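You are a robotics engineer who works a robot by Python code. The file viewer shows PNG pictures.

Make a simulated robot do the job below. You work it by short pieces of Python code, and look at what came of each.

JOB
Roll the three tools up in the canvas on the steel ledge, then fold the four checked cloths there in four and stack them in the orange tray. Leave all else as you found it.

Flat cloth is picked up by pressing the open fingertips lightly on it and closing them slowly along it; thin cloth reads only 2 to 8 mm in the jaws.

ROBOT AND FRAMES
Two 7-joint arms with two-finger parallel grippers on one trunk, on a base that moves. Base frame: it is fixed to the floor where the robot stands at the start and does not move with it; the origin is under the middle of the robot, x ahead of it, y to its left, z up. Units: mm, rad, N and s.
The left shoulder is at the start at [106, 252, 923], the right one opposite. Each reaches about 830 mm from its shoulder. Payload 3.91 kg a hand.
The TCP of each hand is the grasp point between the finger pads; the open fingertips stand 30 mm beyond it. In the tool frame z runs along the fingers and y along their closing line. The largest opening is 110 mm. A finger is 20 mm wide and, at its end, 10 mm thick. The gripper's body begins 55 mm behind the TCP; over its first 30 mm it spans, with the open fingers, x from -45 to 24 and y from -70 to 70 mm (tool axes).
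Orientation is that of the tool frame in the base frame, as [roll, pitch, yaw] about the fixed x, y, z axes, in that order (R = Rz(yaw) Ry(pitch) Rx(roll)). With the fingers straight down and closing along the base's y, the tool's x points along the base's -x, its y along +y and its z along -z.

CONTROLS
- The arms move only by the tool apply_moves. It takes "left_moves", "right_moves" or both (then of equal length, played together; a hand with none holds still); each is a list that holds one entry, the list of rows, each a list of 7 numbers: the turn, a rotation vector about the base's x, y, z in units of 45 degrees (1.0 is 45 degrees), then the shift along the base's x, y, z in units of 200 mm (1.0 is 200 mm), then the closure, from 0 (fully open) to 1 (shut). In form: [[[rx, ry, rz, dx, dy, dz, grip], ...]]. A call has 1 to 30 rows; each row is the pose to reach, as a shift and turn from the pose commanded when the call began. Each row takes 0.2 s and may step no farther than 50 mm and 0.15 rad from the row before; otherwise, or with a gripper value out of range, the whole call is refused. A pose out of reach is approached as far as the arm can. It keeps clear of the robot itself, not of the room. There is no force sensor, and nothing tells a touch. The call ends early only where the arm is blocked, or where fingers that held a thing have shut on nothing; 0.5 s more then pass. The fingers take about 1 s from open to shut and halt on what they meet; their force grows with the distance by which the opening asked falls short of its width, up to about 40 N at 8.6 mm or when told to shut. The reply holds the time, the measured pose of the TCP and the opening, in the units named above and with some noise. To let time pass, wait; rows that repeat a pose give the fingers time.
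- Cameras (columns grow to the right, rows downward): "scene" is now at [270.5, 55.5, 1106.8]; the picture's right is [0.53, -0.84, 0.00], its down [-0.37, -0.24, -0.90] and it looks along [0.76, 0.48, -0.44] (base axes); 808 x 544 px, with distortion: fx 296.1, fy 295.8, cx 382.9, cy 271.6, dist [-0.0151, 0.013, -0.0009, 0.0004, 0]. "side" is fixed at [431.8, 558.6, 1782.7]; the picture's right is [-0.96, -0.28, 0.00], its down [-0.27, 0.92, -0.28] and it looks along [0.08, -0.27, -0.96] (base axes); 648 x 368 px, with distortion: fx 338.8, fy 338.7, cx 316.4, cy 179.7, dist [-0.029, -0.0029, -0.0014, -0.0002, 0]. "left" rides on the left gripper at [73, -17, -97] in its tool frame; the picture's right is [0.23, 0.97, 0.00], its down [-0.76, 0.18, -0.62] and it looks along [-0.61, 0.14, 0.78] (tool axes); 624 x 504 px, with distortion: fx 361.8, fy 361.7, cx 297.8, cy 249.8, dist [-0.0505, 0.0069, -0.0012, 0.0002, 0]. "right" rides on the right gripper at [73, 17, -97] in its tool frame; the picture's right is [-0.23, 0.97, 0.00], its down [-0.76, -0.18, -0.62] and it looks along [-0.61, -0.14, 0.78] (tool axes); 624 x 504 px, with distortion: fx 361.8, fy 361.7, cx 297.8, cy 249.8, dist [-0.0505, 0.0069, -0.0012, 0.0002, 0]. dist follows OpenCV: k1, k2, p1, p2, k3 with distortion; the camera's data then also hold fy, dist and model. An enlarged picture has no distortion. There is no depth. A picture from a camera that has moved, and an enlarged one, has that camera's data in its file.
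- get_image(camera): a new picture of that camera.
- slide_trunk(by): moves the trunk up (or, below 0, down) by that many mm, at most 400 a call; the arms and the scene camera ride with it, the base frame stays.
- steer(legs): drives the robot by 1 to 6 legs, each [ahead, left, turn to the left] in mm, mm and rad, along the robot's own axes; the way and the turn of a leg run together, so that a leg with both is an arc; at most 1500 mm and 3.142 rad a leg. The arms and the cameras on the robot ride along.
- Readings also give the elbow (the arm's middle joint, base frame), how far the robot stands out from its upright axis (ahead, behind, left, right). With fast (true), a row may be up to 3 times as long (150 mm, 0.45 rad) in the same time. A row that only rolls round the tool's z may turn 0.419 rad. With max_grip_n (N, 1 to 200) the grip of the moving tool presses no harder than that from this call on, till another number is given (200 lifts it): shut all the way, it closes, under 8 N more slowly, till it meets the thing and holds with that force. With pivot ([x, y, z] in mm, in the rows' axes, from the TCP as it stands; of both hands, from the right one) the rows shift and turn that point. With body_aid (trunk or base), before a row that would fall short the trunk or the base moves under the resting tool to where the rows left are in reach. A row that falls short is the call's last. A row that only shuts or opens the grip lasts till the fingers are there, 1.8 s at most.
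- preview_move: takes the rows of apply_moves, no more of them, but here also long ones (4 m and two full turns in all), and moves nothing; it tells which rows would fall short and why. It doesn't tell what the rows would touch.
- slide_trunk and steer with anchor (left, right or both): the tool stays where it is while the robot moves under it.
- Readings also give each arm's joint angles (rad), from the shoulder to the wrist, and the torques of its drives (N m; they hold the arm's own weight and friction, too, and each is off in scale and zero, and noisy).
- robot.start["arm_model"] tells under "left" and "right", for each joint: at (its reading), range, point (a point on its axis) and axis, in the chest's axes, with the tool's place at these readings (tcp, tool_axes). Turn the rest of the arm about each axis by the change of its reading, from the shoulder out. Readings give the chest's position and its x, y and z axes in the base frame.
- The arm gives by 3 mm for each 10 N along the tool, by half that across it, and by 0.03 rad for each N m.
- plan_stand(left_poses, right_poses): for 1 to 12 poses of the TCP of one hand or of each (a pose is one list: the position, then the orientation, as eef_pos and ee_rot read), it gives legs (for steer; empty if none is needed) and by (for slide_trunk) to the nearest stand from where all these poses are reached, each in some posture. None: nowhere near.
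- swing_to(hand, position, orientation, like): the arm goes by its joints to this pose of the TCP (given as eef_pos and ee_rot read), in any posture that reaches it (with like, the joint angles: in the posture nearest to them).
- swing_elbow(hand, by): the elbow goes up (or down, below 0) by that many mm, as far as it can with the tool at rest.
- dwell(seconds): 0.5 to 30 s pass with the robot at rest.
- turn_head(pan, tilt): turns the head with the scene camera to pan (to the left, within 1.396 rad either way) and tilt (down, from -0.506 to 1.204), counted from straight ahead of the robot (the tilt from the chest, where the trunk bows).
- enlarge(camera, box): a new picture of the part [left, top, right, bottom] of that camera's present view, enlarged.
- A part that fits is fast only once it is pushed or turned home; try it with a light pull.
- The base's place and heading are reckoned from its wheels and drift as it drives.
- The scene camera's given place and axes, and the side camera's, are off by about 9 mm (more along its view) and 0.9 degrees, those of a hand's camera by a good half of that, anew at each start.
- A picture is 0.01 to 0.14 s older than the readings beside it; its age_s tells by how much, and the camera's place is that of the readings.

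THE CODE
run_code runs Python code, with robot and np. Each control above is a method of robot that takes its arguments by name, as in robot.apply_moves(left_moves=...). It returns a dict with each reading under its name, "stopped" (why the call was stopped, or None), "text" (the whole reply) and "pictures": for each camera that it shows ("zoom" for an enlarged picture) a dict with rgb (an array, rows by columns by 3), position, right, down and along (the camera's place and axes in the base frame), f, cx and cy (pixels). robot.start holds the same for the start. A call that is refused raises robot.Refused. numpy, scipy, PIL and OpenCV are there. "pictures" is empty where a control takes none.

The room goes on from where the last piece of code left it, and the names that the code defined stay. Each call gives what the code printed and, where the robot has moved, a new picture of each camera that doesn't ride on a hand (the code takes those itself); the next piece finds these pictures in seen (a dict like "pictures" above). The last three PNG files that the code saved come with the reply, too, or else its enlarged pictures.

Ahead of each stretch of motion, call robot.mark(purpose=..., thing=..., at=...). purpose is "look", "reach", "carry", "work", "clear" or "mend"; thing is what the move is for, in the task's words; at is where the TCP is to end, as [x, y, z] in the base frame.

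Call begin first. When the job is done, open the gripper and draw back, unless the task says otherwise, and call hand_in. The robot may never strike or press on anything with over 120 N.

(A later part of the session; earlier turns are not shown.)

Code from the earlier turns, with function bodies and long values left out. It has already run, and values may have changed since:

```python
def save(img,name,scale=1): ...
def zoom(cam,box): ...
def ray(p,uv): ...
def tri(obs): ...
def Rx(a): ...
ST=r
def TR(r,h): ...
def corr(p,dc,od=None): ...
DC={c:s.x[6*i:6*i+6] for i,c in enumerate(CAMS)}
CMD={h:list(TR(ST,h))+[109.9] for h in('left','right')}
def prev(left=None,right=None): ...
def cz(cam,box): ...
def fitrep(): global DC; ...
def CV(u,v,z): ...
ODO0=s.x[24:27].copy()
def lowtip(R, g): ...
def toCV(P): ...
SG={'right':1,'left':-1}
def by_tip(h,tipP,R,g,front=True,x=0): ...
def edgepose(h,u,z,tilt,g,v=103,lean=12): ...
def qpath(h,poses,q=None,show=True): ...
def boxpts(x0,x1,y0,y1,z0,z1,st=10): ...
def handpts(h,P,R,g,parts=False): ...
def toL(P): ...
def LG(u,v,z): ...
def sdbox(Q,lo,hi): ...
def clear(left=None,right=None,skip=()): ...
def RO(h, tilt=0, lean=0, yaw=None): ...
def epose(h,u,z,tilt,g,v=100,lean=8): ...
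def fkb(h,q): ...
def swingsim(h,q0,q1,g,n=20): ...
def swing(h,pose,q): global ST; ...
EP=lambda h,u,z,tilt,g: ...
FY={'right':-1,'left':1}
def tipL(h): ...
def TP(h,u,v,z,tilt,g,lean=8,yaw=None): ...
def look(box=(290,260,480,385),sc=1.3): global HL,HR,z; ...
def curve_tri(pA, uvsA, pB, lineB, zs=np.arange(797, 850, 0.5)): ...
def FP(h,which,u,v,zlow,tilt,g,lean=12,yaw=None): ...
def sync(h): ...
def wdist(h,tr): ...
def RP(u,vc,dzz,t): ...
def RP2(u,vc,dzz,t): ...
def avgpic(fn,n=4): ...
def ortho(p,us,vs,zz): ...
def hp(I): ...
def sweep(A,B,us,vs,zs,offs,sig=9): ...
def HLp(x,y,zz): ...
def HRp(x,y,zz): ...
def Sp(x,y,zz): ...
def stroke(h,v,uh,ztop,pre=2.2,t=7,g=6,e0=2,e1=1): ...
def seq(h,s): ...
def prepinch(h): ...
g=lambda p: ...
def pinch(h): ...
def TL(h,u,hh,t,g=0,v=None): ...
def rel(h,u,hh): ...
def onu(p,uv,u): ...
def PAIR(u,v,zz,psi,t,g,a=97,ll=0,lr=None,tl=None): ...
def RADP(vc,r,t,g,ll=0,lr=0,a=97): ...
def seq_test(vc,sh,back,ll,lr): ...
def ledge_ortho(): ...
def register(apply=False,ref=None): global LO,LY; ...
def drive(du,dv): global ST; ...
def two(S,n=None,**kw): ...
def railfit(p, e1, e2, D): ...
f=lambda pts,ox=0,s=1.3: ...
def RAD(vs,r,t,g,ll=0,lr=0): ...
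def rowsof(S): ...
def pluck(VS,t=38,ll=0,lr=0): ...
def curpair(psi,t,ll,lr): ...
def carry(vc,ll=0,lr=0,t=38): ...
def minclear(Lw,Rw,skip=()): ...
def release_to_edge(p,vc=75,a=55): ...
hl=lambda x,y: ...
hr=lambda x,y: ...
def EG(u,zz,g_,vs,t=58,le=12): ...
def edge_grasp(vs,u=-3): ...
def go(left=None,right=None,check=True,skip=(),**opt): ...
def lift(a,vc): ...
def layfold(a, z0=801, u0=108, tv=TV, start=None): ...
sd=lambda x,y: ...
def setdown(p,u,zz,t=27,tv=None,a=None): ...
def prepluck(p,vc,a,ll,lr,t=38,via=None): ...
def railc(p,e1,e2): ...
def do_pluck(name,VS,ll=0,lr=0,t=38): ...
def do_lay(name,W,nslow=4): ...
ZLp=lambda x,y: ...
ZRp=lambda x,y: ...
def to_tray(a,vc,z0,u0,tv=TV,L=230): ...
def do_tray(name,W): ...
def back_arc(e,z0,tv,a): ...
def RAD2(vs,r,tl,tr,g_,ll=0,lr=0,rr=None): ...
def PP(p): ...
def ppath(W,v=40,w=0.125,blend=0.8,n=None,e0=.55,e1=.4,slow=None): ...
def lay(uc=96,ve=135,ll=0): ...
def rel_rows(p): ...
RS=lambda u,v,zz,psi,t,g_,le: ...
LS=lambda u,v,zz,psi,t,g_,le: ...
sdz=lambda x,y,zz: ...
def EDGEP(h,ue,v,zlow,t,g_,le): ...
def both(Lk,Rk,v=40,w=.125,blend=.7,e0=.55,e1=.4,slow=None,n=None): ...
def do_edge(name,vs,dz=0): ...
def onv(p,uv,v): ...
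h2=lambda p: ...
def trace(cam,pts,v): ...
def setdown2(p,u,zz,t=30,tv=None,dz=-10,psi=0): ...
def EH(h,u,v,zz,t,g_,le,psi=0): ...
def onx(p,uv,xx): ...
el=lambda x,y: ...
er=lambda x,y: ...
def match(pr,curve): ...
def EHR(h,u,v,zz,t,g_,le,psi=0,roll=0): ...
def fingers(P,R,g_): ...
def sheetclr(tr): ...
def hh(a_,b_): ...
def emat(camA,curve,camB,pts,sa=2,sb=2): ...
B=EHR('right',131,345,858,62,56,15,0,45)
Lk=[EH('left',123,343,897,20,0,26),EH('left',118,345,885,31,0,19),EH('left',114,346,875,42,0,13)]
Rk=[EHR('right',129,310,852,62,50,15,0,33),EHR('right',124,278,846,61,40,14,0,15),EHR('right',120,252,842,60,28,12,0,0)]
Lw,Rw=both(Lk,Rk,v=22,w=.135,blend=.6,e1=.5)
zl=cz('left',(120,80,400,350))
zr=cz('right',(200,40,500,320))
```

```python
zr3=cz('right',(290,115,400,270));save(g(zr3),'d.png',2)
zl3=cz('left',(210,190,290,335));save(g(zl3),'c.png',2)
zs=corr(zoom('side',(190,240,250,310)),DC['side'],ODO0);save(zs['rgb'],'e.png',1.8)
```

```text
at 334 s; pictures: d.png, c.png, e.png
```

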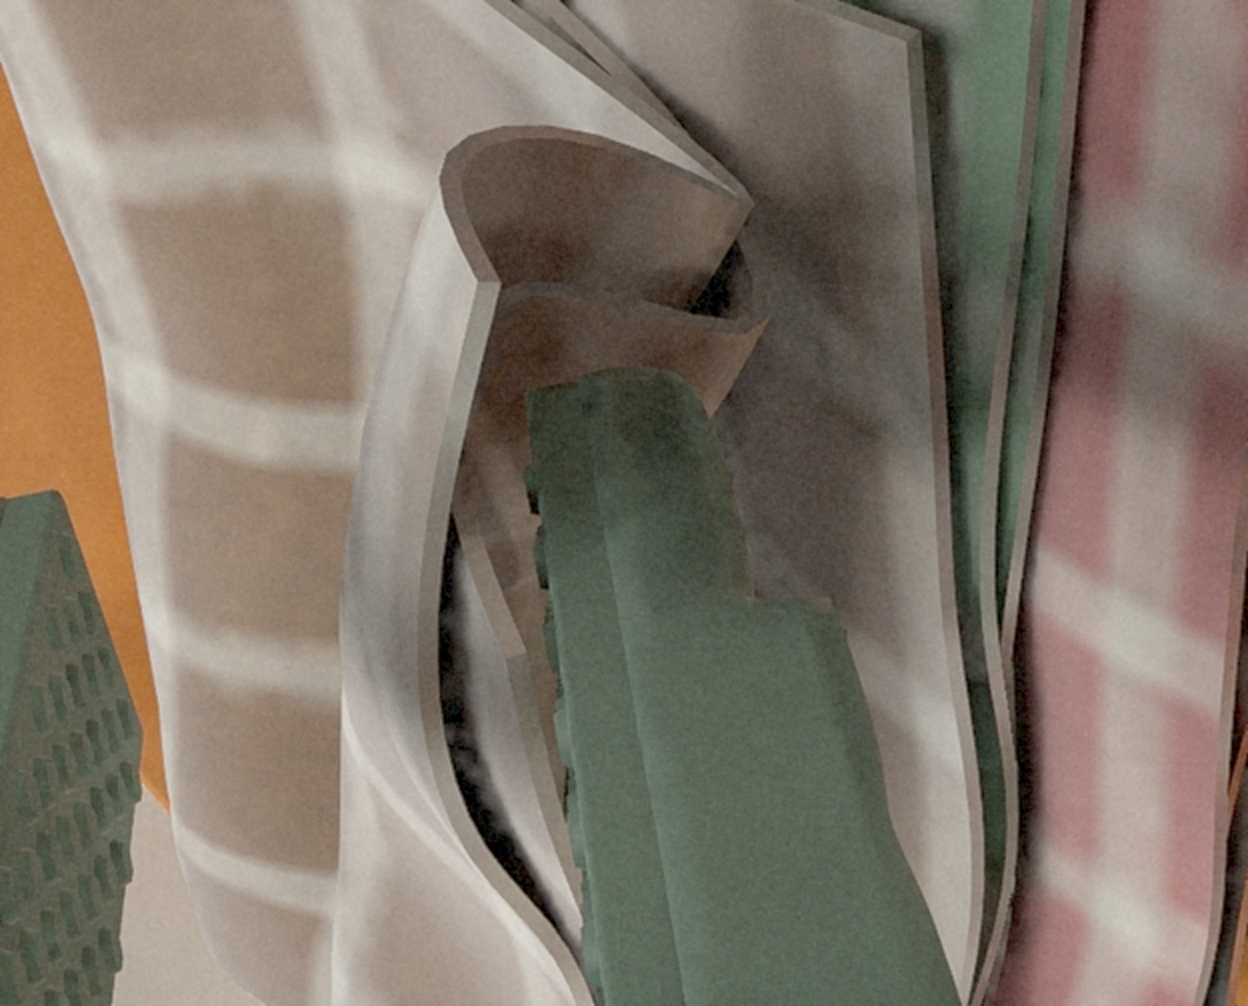

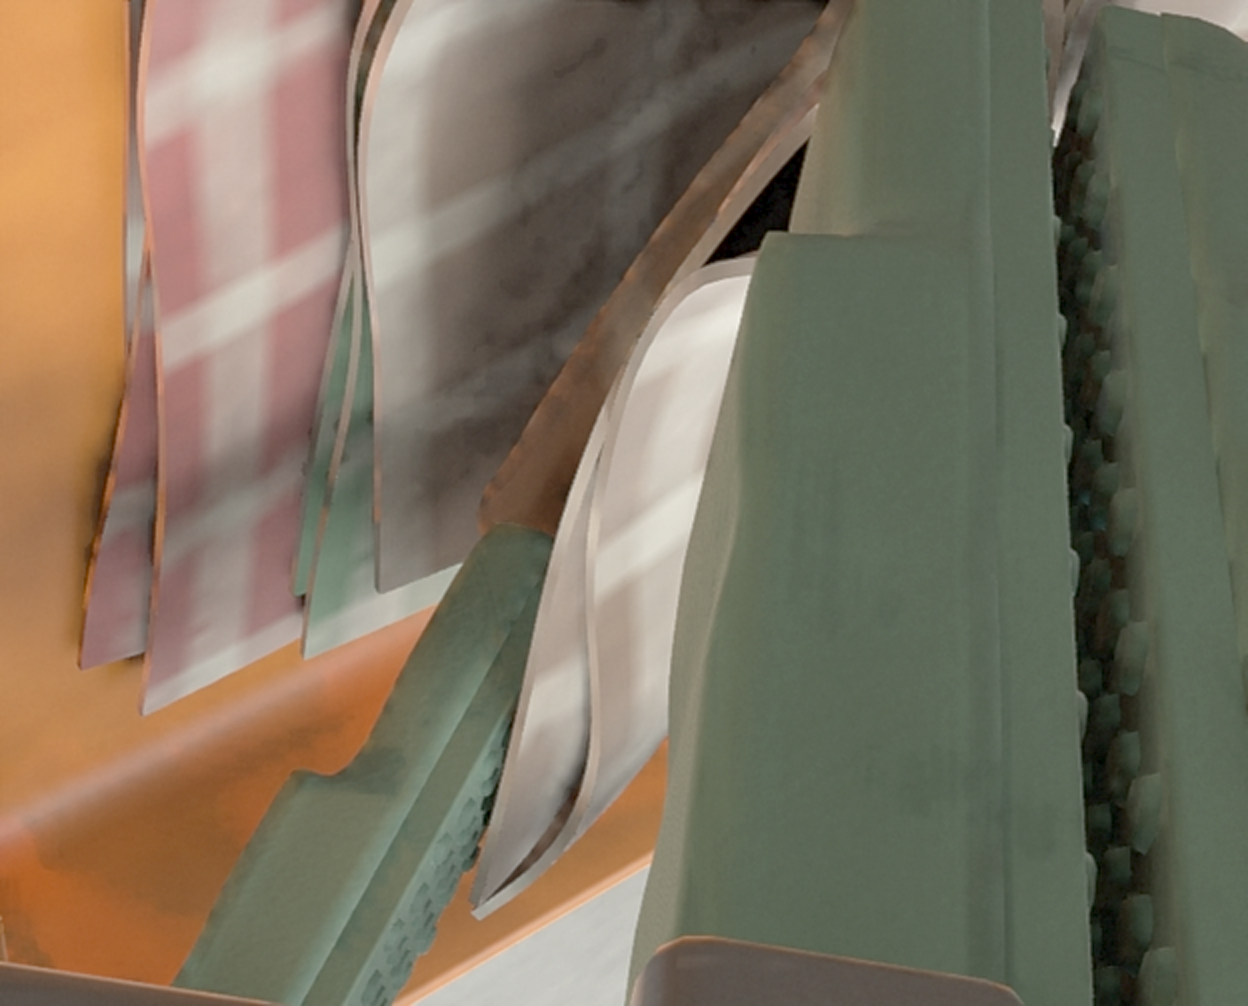

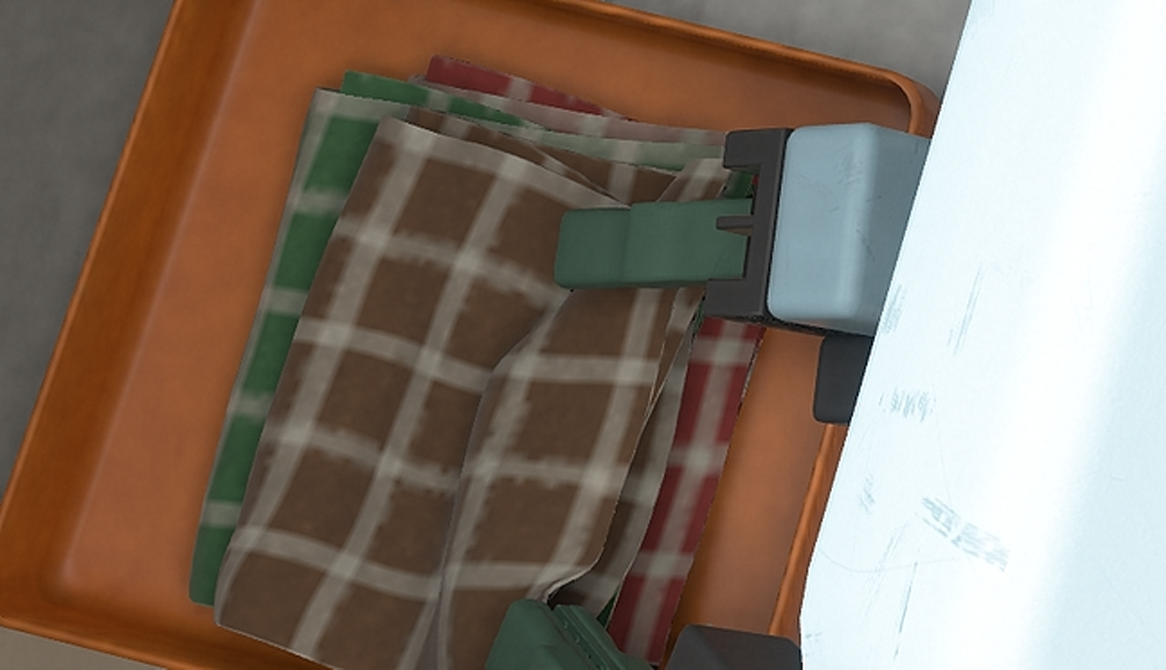

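```python
P,R=TR(ST,'right')
for nm,a_,b_ in (('inner',(475,908),(515,655)),('outer',(480,917),(490,283))):
    x,e=tri([(zl3,h2(a_)),(zr3,h2(b_))]);print(nm,toL(x)[0].round(1),np.round(e,1),'tool',((x-P)@R).round(1))
def ony(p,uv,yy):
    o=np.array(p['position']);dd=np.array(ray(p,uv)).reshape(-1)[-3:];t=(yy-(o-P)@R[:,1])/(dd@R[:,1]);return ((o+t*dd-P)@R).round(1)
print([ony(zr3,h2((515,655)),yy) for yy in(9,11,13)])
print(FY)
```

```text
inner [101.1 233.8 856.6] [0. 0.] tool [11.7 12.   2.1]
outer [106.6 216.6 851.2] [0.2 0.2] tool [30.  14.1  5.9]
[array([-21.3,   9. ,  52.5]), array([ 1.1, 11. , 18.2]), array([ 23.5,  13. , -16. ])]
{'right': -1, 'left': 1}
at 334 s; pictures: none, as the robot has not moved
```

```python
Rw=[EH('right',120,252,843,60,12,12),EH('right',120,252,844,60,0,12),EH('right',120,252,846,60,0,12)]
robot.mark(purpose='mend',thing='brown checked cloth',at=Rw[-1][0].round().tolist())
r=go(None,Rw)
if 1.8<r['right_finger_gap']<5:
    Lp=[(112,344,900,40),(130,341,932,34),(168,338,964,27),(213,337,976,20),(234,337,962,18),(192,338,958,24),(153,341,938,29),(130,344,908,32)]
    Rp=[(108,250,872,52),(125,247,908,42),(165,243,938,30),(212,242,949,20),(247,242,928,18),(207,243,925,24),(177,246,908,29),(158,248,883,32)]
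    Lk=[EH('left',u,v,zz,t,0,12) for u,v,zz,t in Lp];Rk=[EH('right',u,v,zz,t,0,12) for u,v,zz,t in Rp]
    Lw,Rw=both(Lk,Rk,v=27,blend=.4,slow=[1,1,1,1,1.3,1.2,1,1]);print(len(Lw),wdist('right',Rw))
    print([toL(b_[0]+30*b_[1][:,2])[0].round(0)[[0,2]].tolist() for b_ in Rw])
    if minclear(Lw,Rw)>8: r=go(Lw,Rw,check=False)
zl=cz('left',(170,20,440,240));zr=cz('right',(180,30,450,250));save(g(zl),'c.png',2);save(g(zr),'d.png',2)
zs=corr(zoom('side',(170,230,260,330)),DC['side'],ODO0);save(zs['rgb'],'e.png',1.6)
```

```text
clearance: {('right', 'fing', 'trayN'): (14.4, 0), 'hh': (39.2, 2)}
PREVIEW every row is in reach
t=334.9 right pos [635.4 586.7 861.4] err [ 0.48 -0.31  0.73] rot err [-0.4 -0.   0.2] gap 2.6 q [ 1.63 -0.12 -2.01  1.64  0.14 -1.46  0.46] elbow [555.9, 262.0, 1071.9] F [-3.2 -9.5 38.5]
16 [470. 458. 460. 471. 489. 513. 541. 567. 584. 590. 568. 547. 530. 516.
 509. 506.]
[[115.0, 858.0], [112.0, 879.0], [121.0, 900.0], [136.0, 916.0], [154.0, 930.0], [174.0, 940.0], [197.0, 945.0], [218.0, 945.0], [234.0, 936.0], [241.0, 928.0], [223.0, 926.0], [205.0, 923.0], [188.0, 914.0], [173.0, 903.0], [163.0, 890.0], [158.0, 883.0]]
clearance: {'hh': (36.4, 1)}
PREVIEW every row is in reach
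t=338.4 left pos [648.4 692.6 933.6] err [0.65 0.02 0.71] rot err [-0.   0.2  0.2] gap 2.0 q [ 1.77  1.11 -1.69  2.23  0.86 -1.   -0.3 ] elbow [381.0, 977.9, 1151.0] F [-0.2  4.2 22.6]
t=338.4 right pos [683.  586.5 909. ] err [0.06 0.28 1.11] rot err [0.1 0.2 0.2] gap 2.6 q [ 1.74 -0.02 -1.7   1.52  0.8  -1.24  0.06] elbow [575.2, 235.0, 1114.0] F [ 2.3 -2.7 33.3]
at 339 s; pictures: scene, side, c.png, d.png, e.png
```

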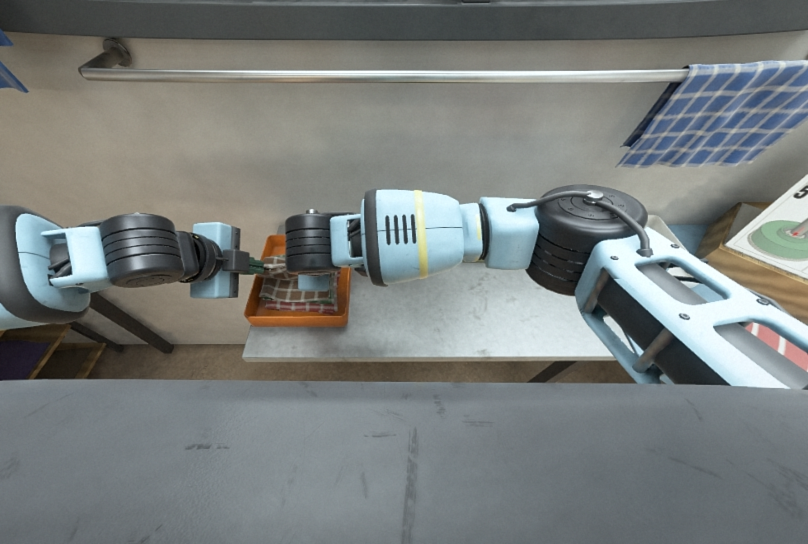

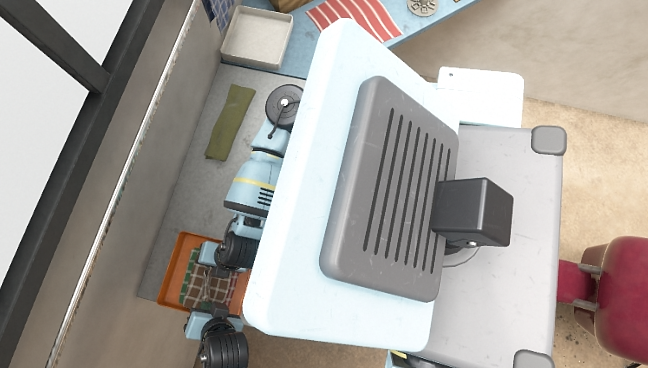

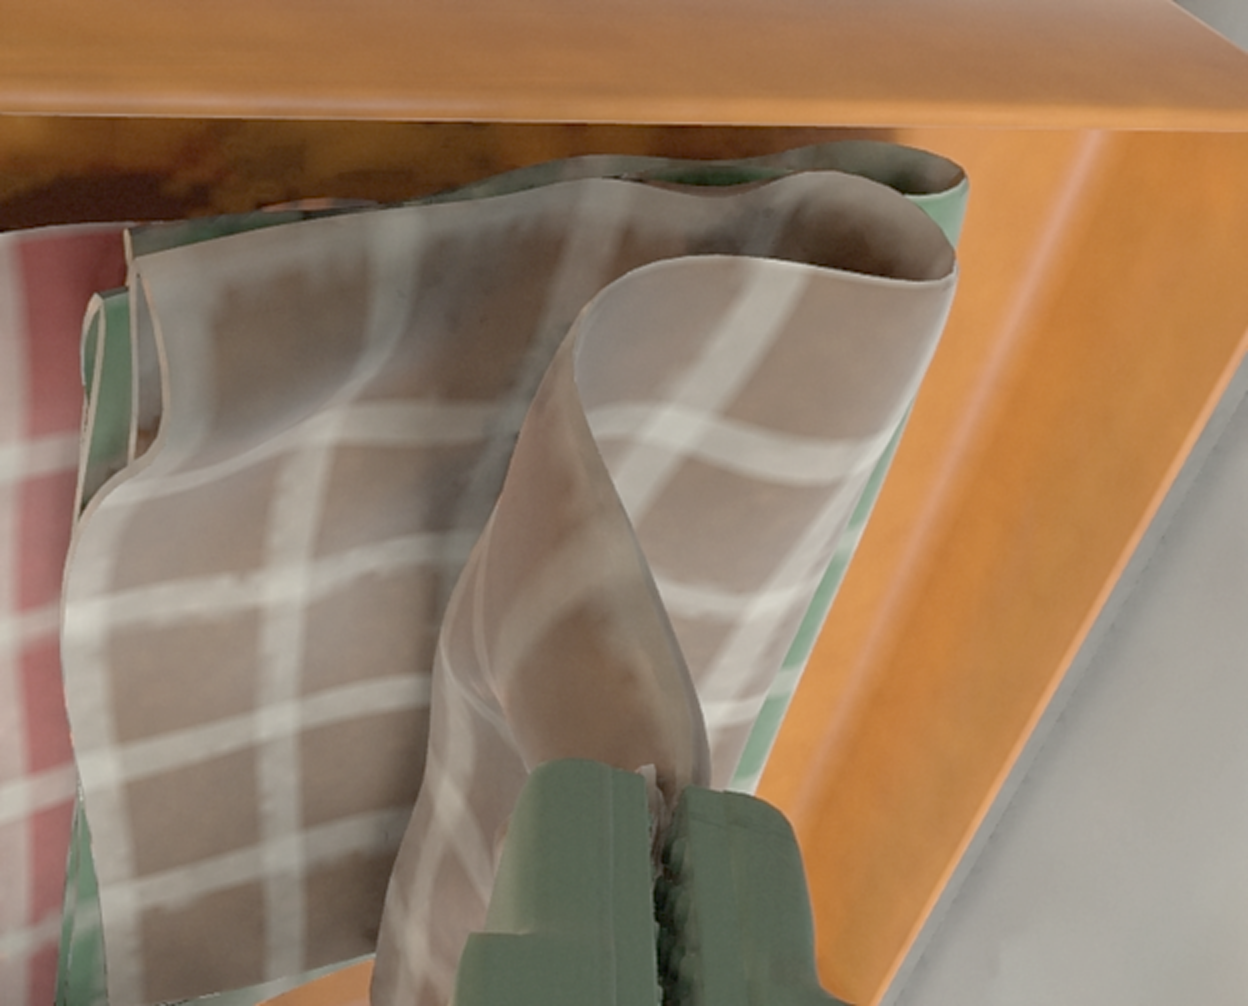

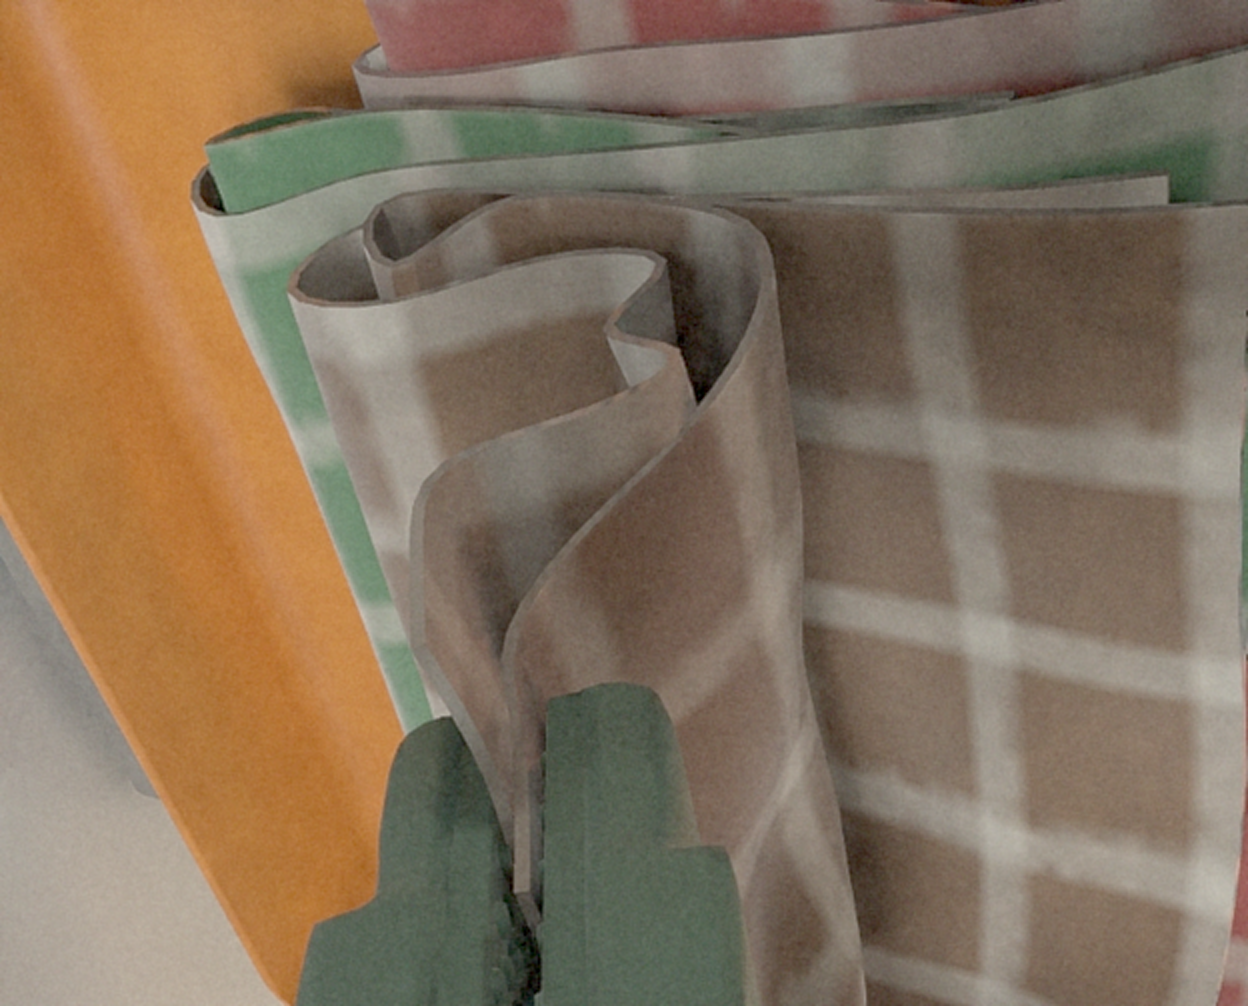

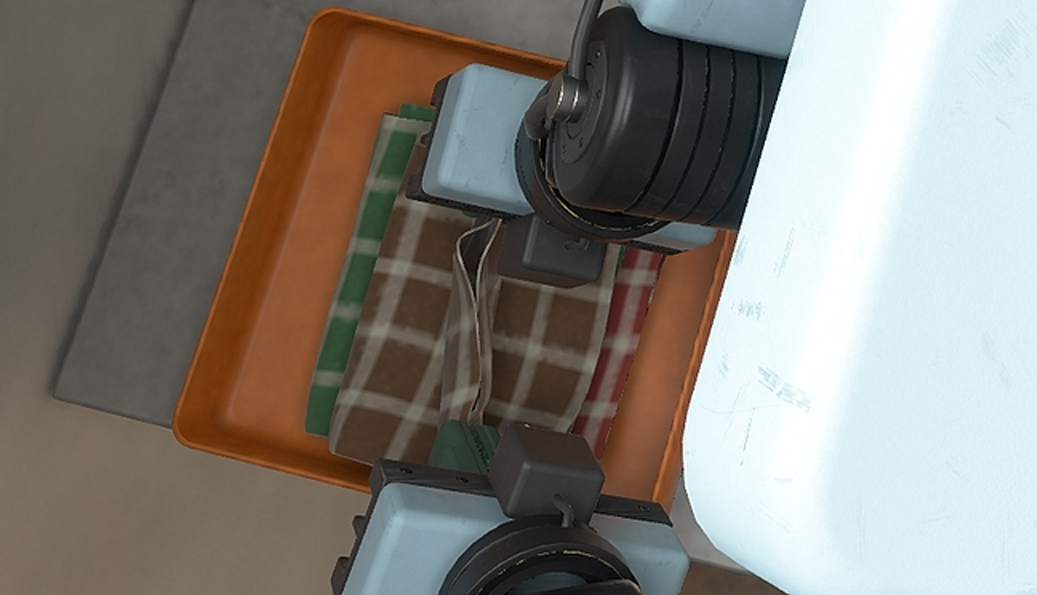

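```python
Lp=[(143,341,955,28),(176,338,994,23),(200,337,1006,20),(222,337,986,19),(240,337,962,18)]
Rp=[(163,246,925,28),(183,243,963,23),(202,242,976,20),(228,242,954,19),(251,242,929,18)]
Lk=[EH('left',u,v,zz,t,0,12) for u,v,zz,t in Lp];Rk=[EH('right',u,v,zz,t,0,12) for u,v,zz,t in Rp]
Lw,Rw=both(Lk,Rk,v=27,blend=.4,slow=[1,1,1.2,1.2,1.1]);print(len(Lw),wdist('right',Rw))
print([toL(b_[0]+30*b_[1][:,2])[0].round(0)[[0,2]].tolist() for b_ in Rw])
if minclear(Lw,Rw)>8:
    robot.mark(purpose='mend',thing='brown checked cloth',at=Rw[-1][0].round().tolist())
    r=go(Lw,Rw,check=False)
look((220,210,390,345))
```

```text
10 [505. 507. 512. 522. 535. 552. 566. 581. 594. 600.]
[[159.0, 894.0], [162.0, 915.0], [168.0, 934.0], [177.0, 952.0], [188.0, 966.0], [202.0, 973.0], [217.0, 963.0], [233.0, 949.0], [245.0, 936.0], [251.0, 929.0]]
clearance: {'hh': (40.9, 5)}
PREVIEW every row is in reach
t=341.4 left pos [765.2 693.9 989.3] err [ 0.76  0.52 -0.61] rot err [0.1 0.1 0.3] gap 2.0 q [ 1.93  0.82 -1.61  1.63  1.47 -1.16 -0.75] elbow [463.2, 919.0, 1181.0] F [ 4.8  2.1 24.9]
t=341.4 right pos [783.3 586.2 958. ] err [ 0.7  -0.68  1.09] rot err [-0.1 -0.1  0.2] gap 2.6 q [ 1.79 -0.16 -1.48  0.92  1.21 -1.24 -0.52] elbow [567.8, 279.1, 1140.1] F [10.5  6.4 31.9]
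at 341 s; pictures: scene, side, a.png, b.png
```

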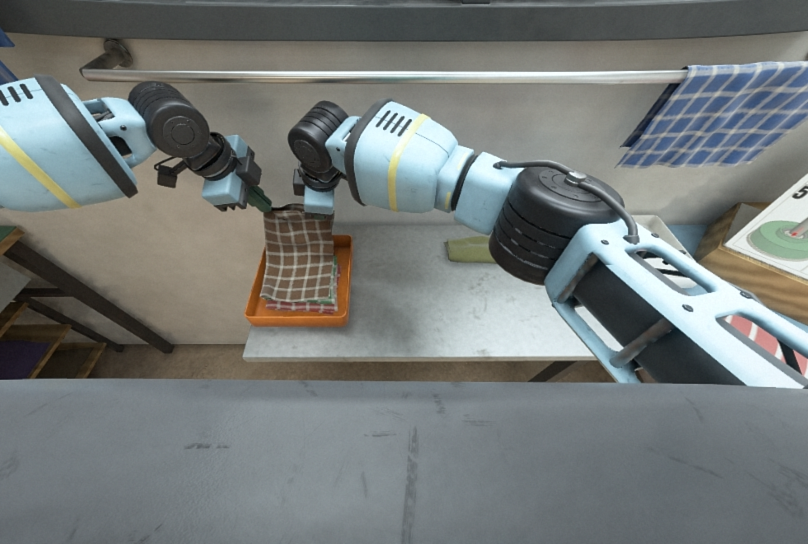

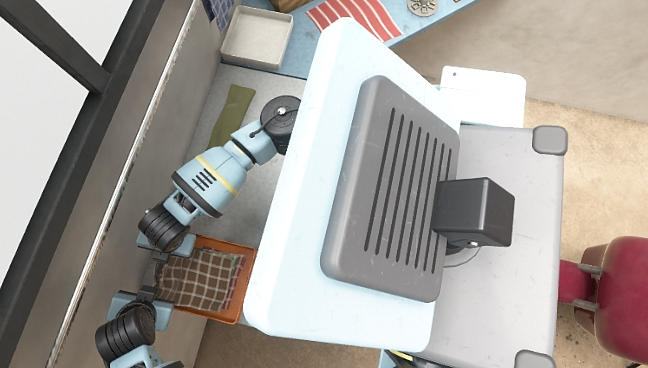

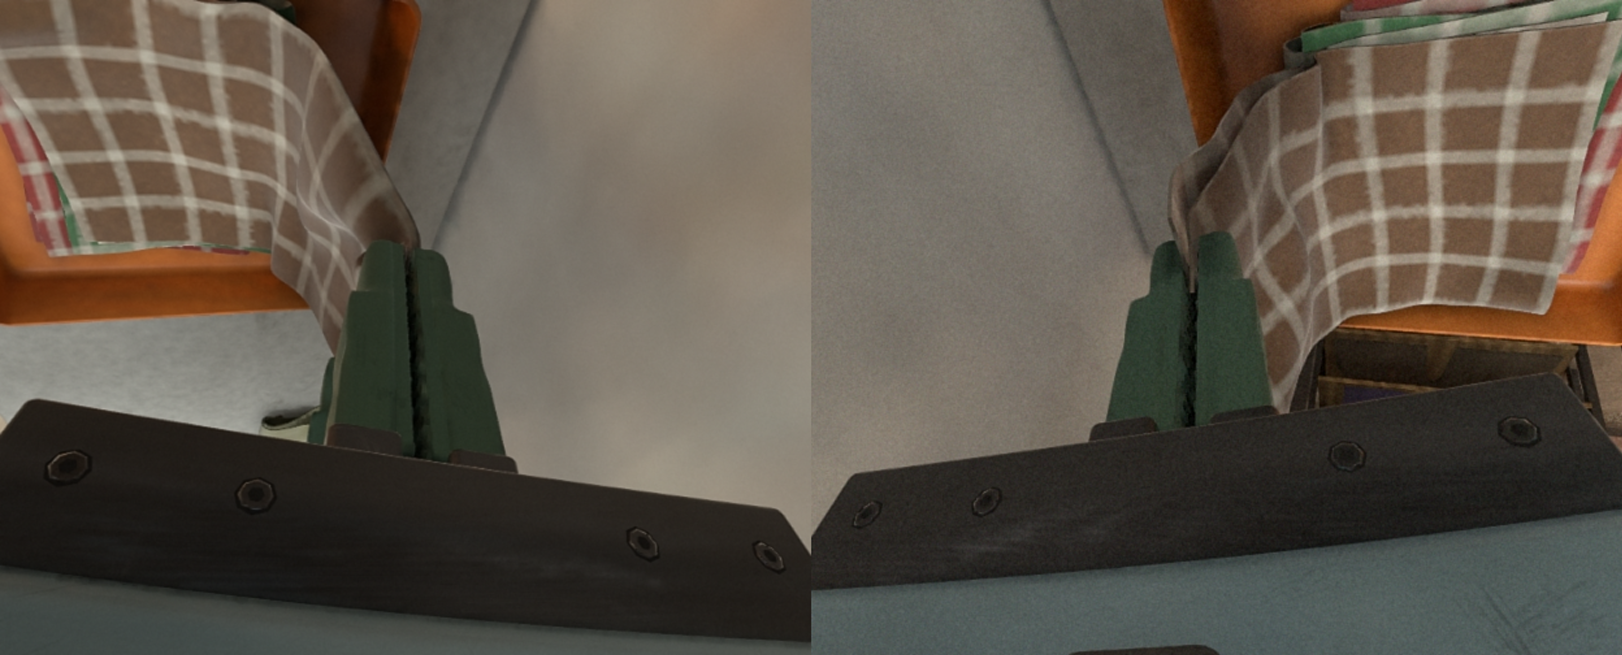

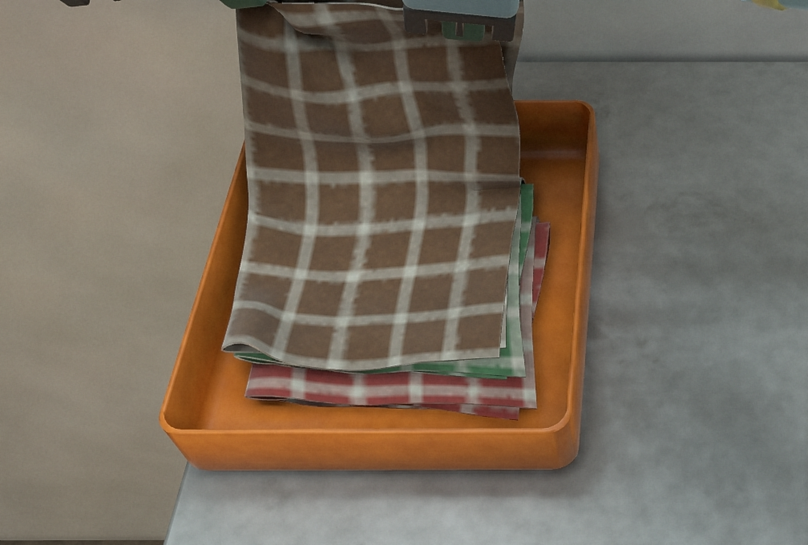

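```python
zr=cz('right',(240,0,480,240));save(g(zr),'d.png',2)
zl=cz('left',(120,0,380,210));save(g(zl),'c.png',2)
zb=cz('scene',(265,200,350,290));save(g(zb),'e.png',1.5)
```

```text
at 341 s; pictures: d.png, c.png, e.png
```

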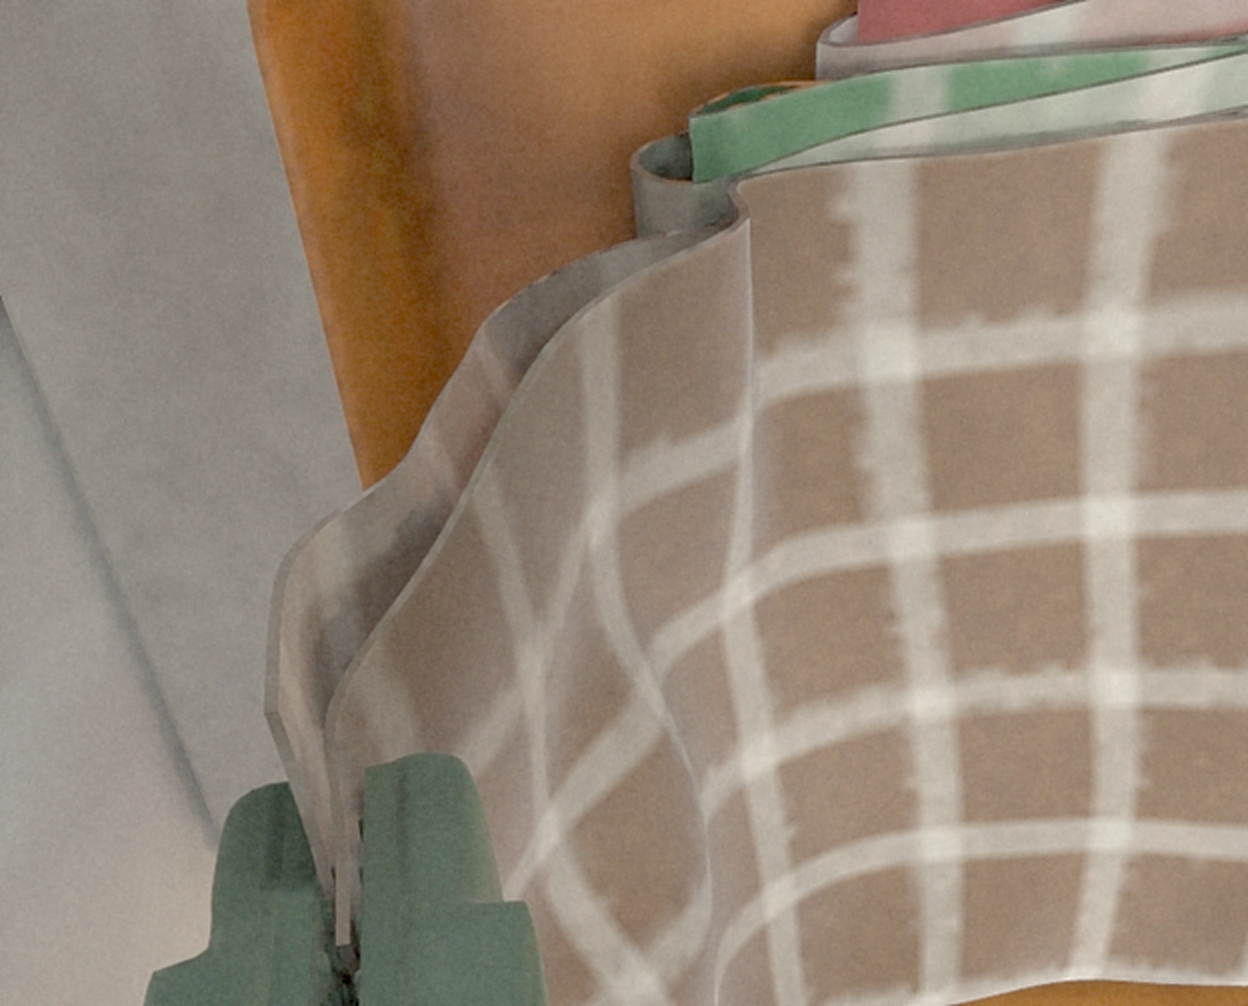

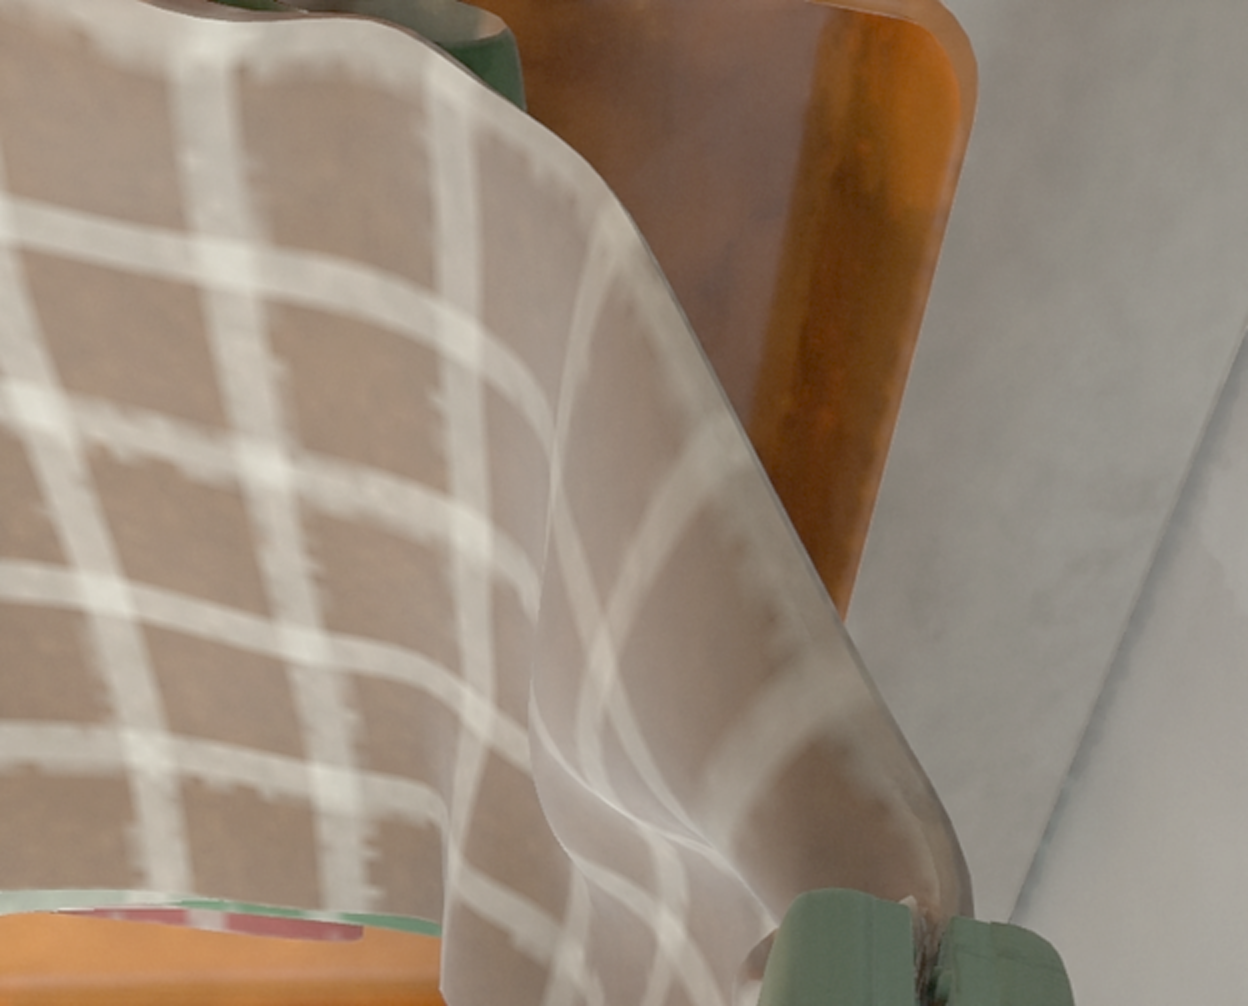

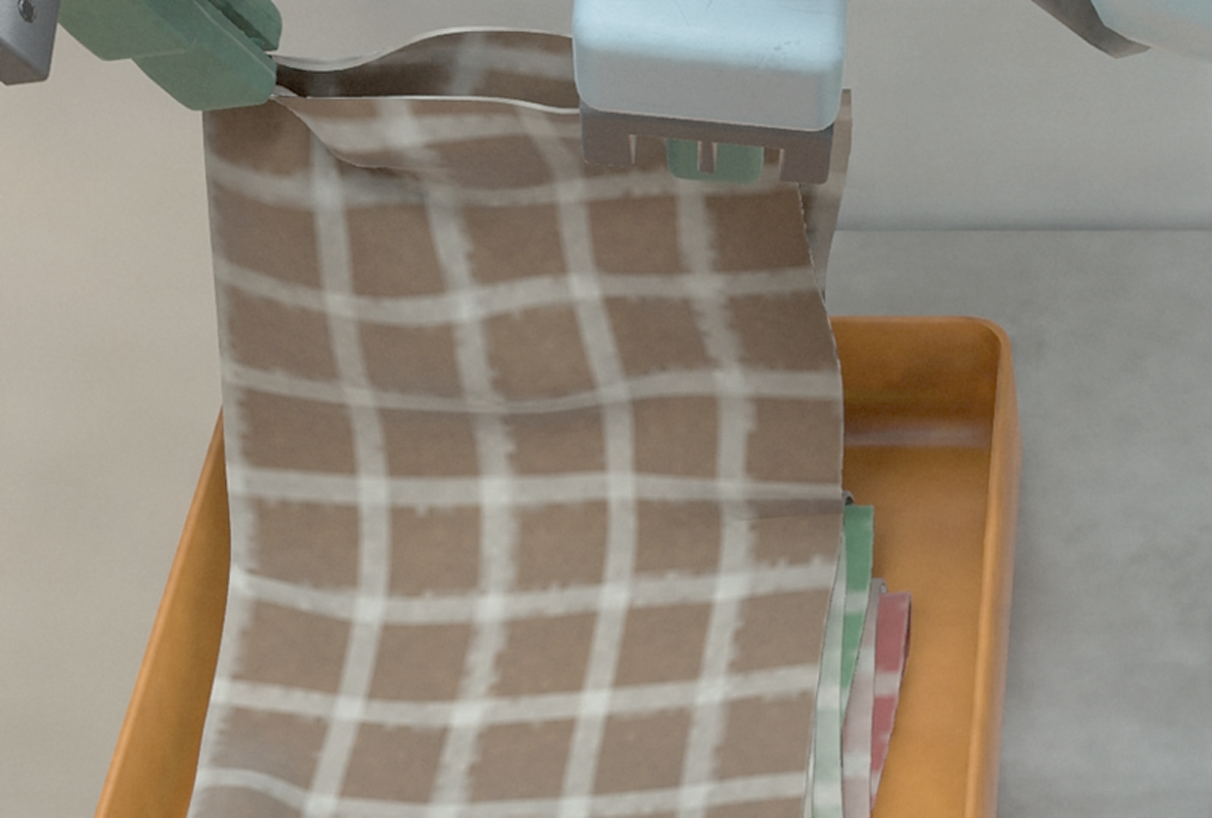

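```python
Lp=[(258,336,958,25),(270,335,946,30),(240,336,947,30),(205,337,948,30),(172,339,936,31),(150,341,914,32),(141,343,898,32)]
Rp=[(271,243,924,25),(283,244,908,31),(255,244,917,31),(220,244,920,31),(188,246,907,31),(167,248,886,32),(158,249,870,32)]
Lk=[EH('left',u,v,zz,t,0,12) for u,v,zz,t in Lp];Rk=[EH('right',u,v,zz,t,0,12) for u,v,zz,t in Rp]
L1,R1=both(Lk[:2],Rk[:2],v=24,blend=.4,e1=.5)
sv={h:list(CMD[h]) for h in SG};CMD['left']=list(L1[-1]);CMD['right']=list(R1[-1])
L2,R2=both(Lk[2:],Rk[2:],v=26,blend=.6);CMD.update(sv)
Lw,Rw=L1+L2,R1+R2;print(len(Lw),wdist('right',Rw))
print([toL(b_[0]+30*b_[1][:,2])[0].round(0)[[0,2]].tolist() for b_ in Rw])
if minclear(Lw,Rw)>8:
    robot.mark(purpose='work',thing='brown checked cloth',at=Rw[-1][0].round().tolist())
    r=go(Lw,Rw,check=False)
zl=cz('left',(170,20,460,255));zr=cz('right',(160,30,450,265));save(g(zl),'c.png',2);save(g(zr),'d.png',2)
zs=corr(zoom('side',(170,230,260,330)),DC['side'],ODO0);save(zs['rgb'],'e.png',1.6)
```

```text
10 [599. 597. 596. 585. 564. 544. 528. 516. 511. 510.]
[[261.0, 926.0], [277.0, 916.0], [283.0, 908.0], [270.0, 912.0], [244.0, 918.0], [219.0, 918.0], [195.0, 909.0], [176.0, 895.0], [163.0, 879.0], [158.0, 870.0]]
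clearance: {'hh': (39.0, 4)}
PREVIEW every row is in reach
t=344.0 left pos [659.5 691.9 922.9] err [ 0.7  -0.42  0.01] rot err [0.3 0.1 0.2] gap 2.0 q [ 1.75  1.08 -1.69  2.17  0.84 -0.99 -0.3 ] elbow [389.2, 972.9, 1146.0] F [ 1.   4.  21.8]
t=344.0 right pos [683.5 587.  895.4] err [ 0.62 -0.22  0.51] rot err [-0.1  0.1  0.2] gap 2.6 q [ 1.71 -0.03 -1.72  1.5   0.78 -1.22  0.06] elbow [572.0, 236.8, 1106.1] F [ 1.7 -4.1 34.2]
at 344 s; pictures: scene, side, c.png, d.png, e.png
```

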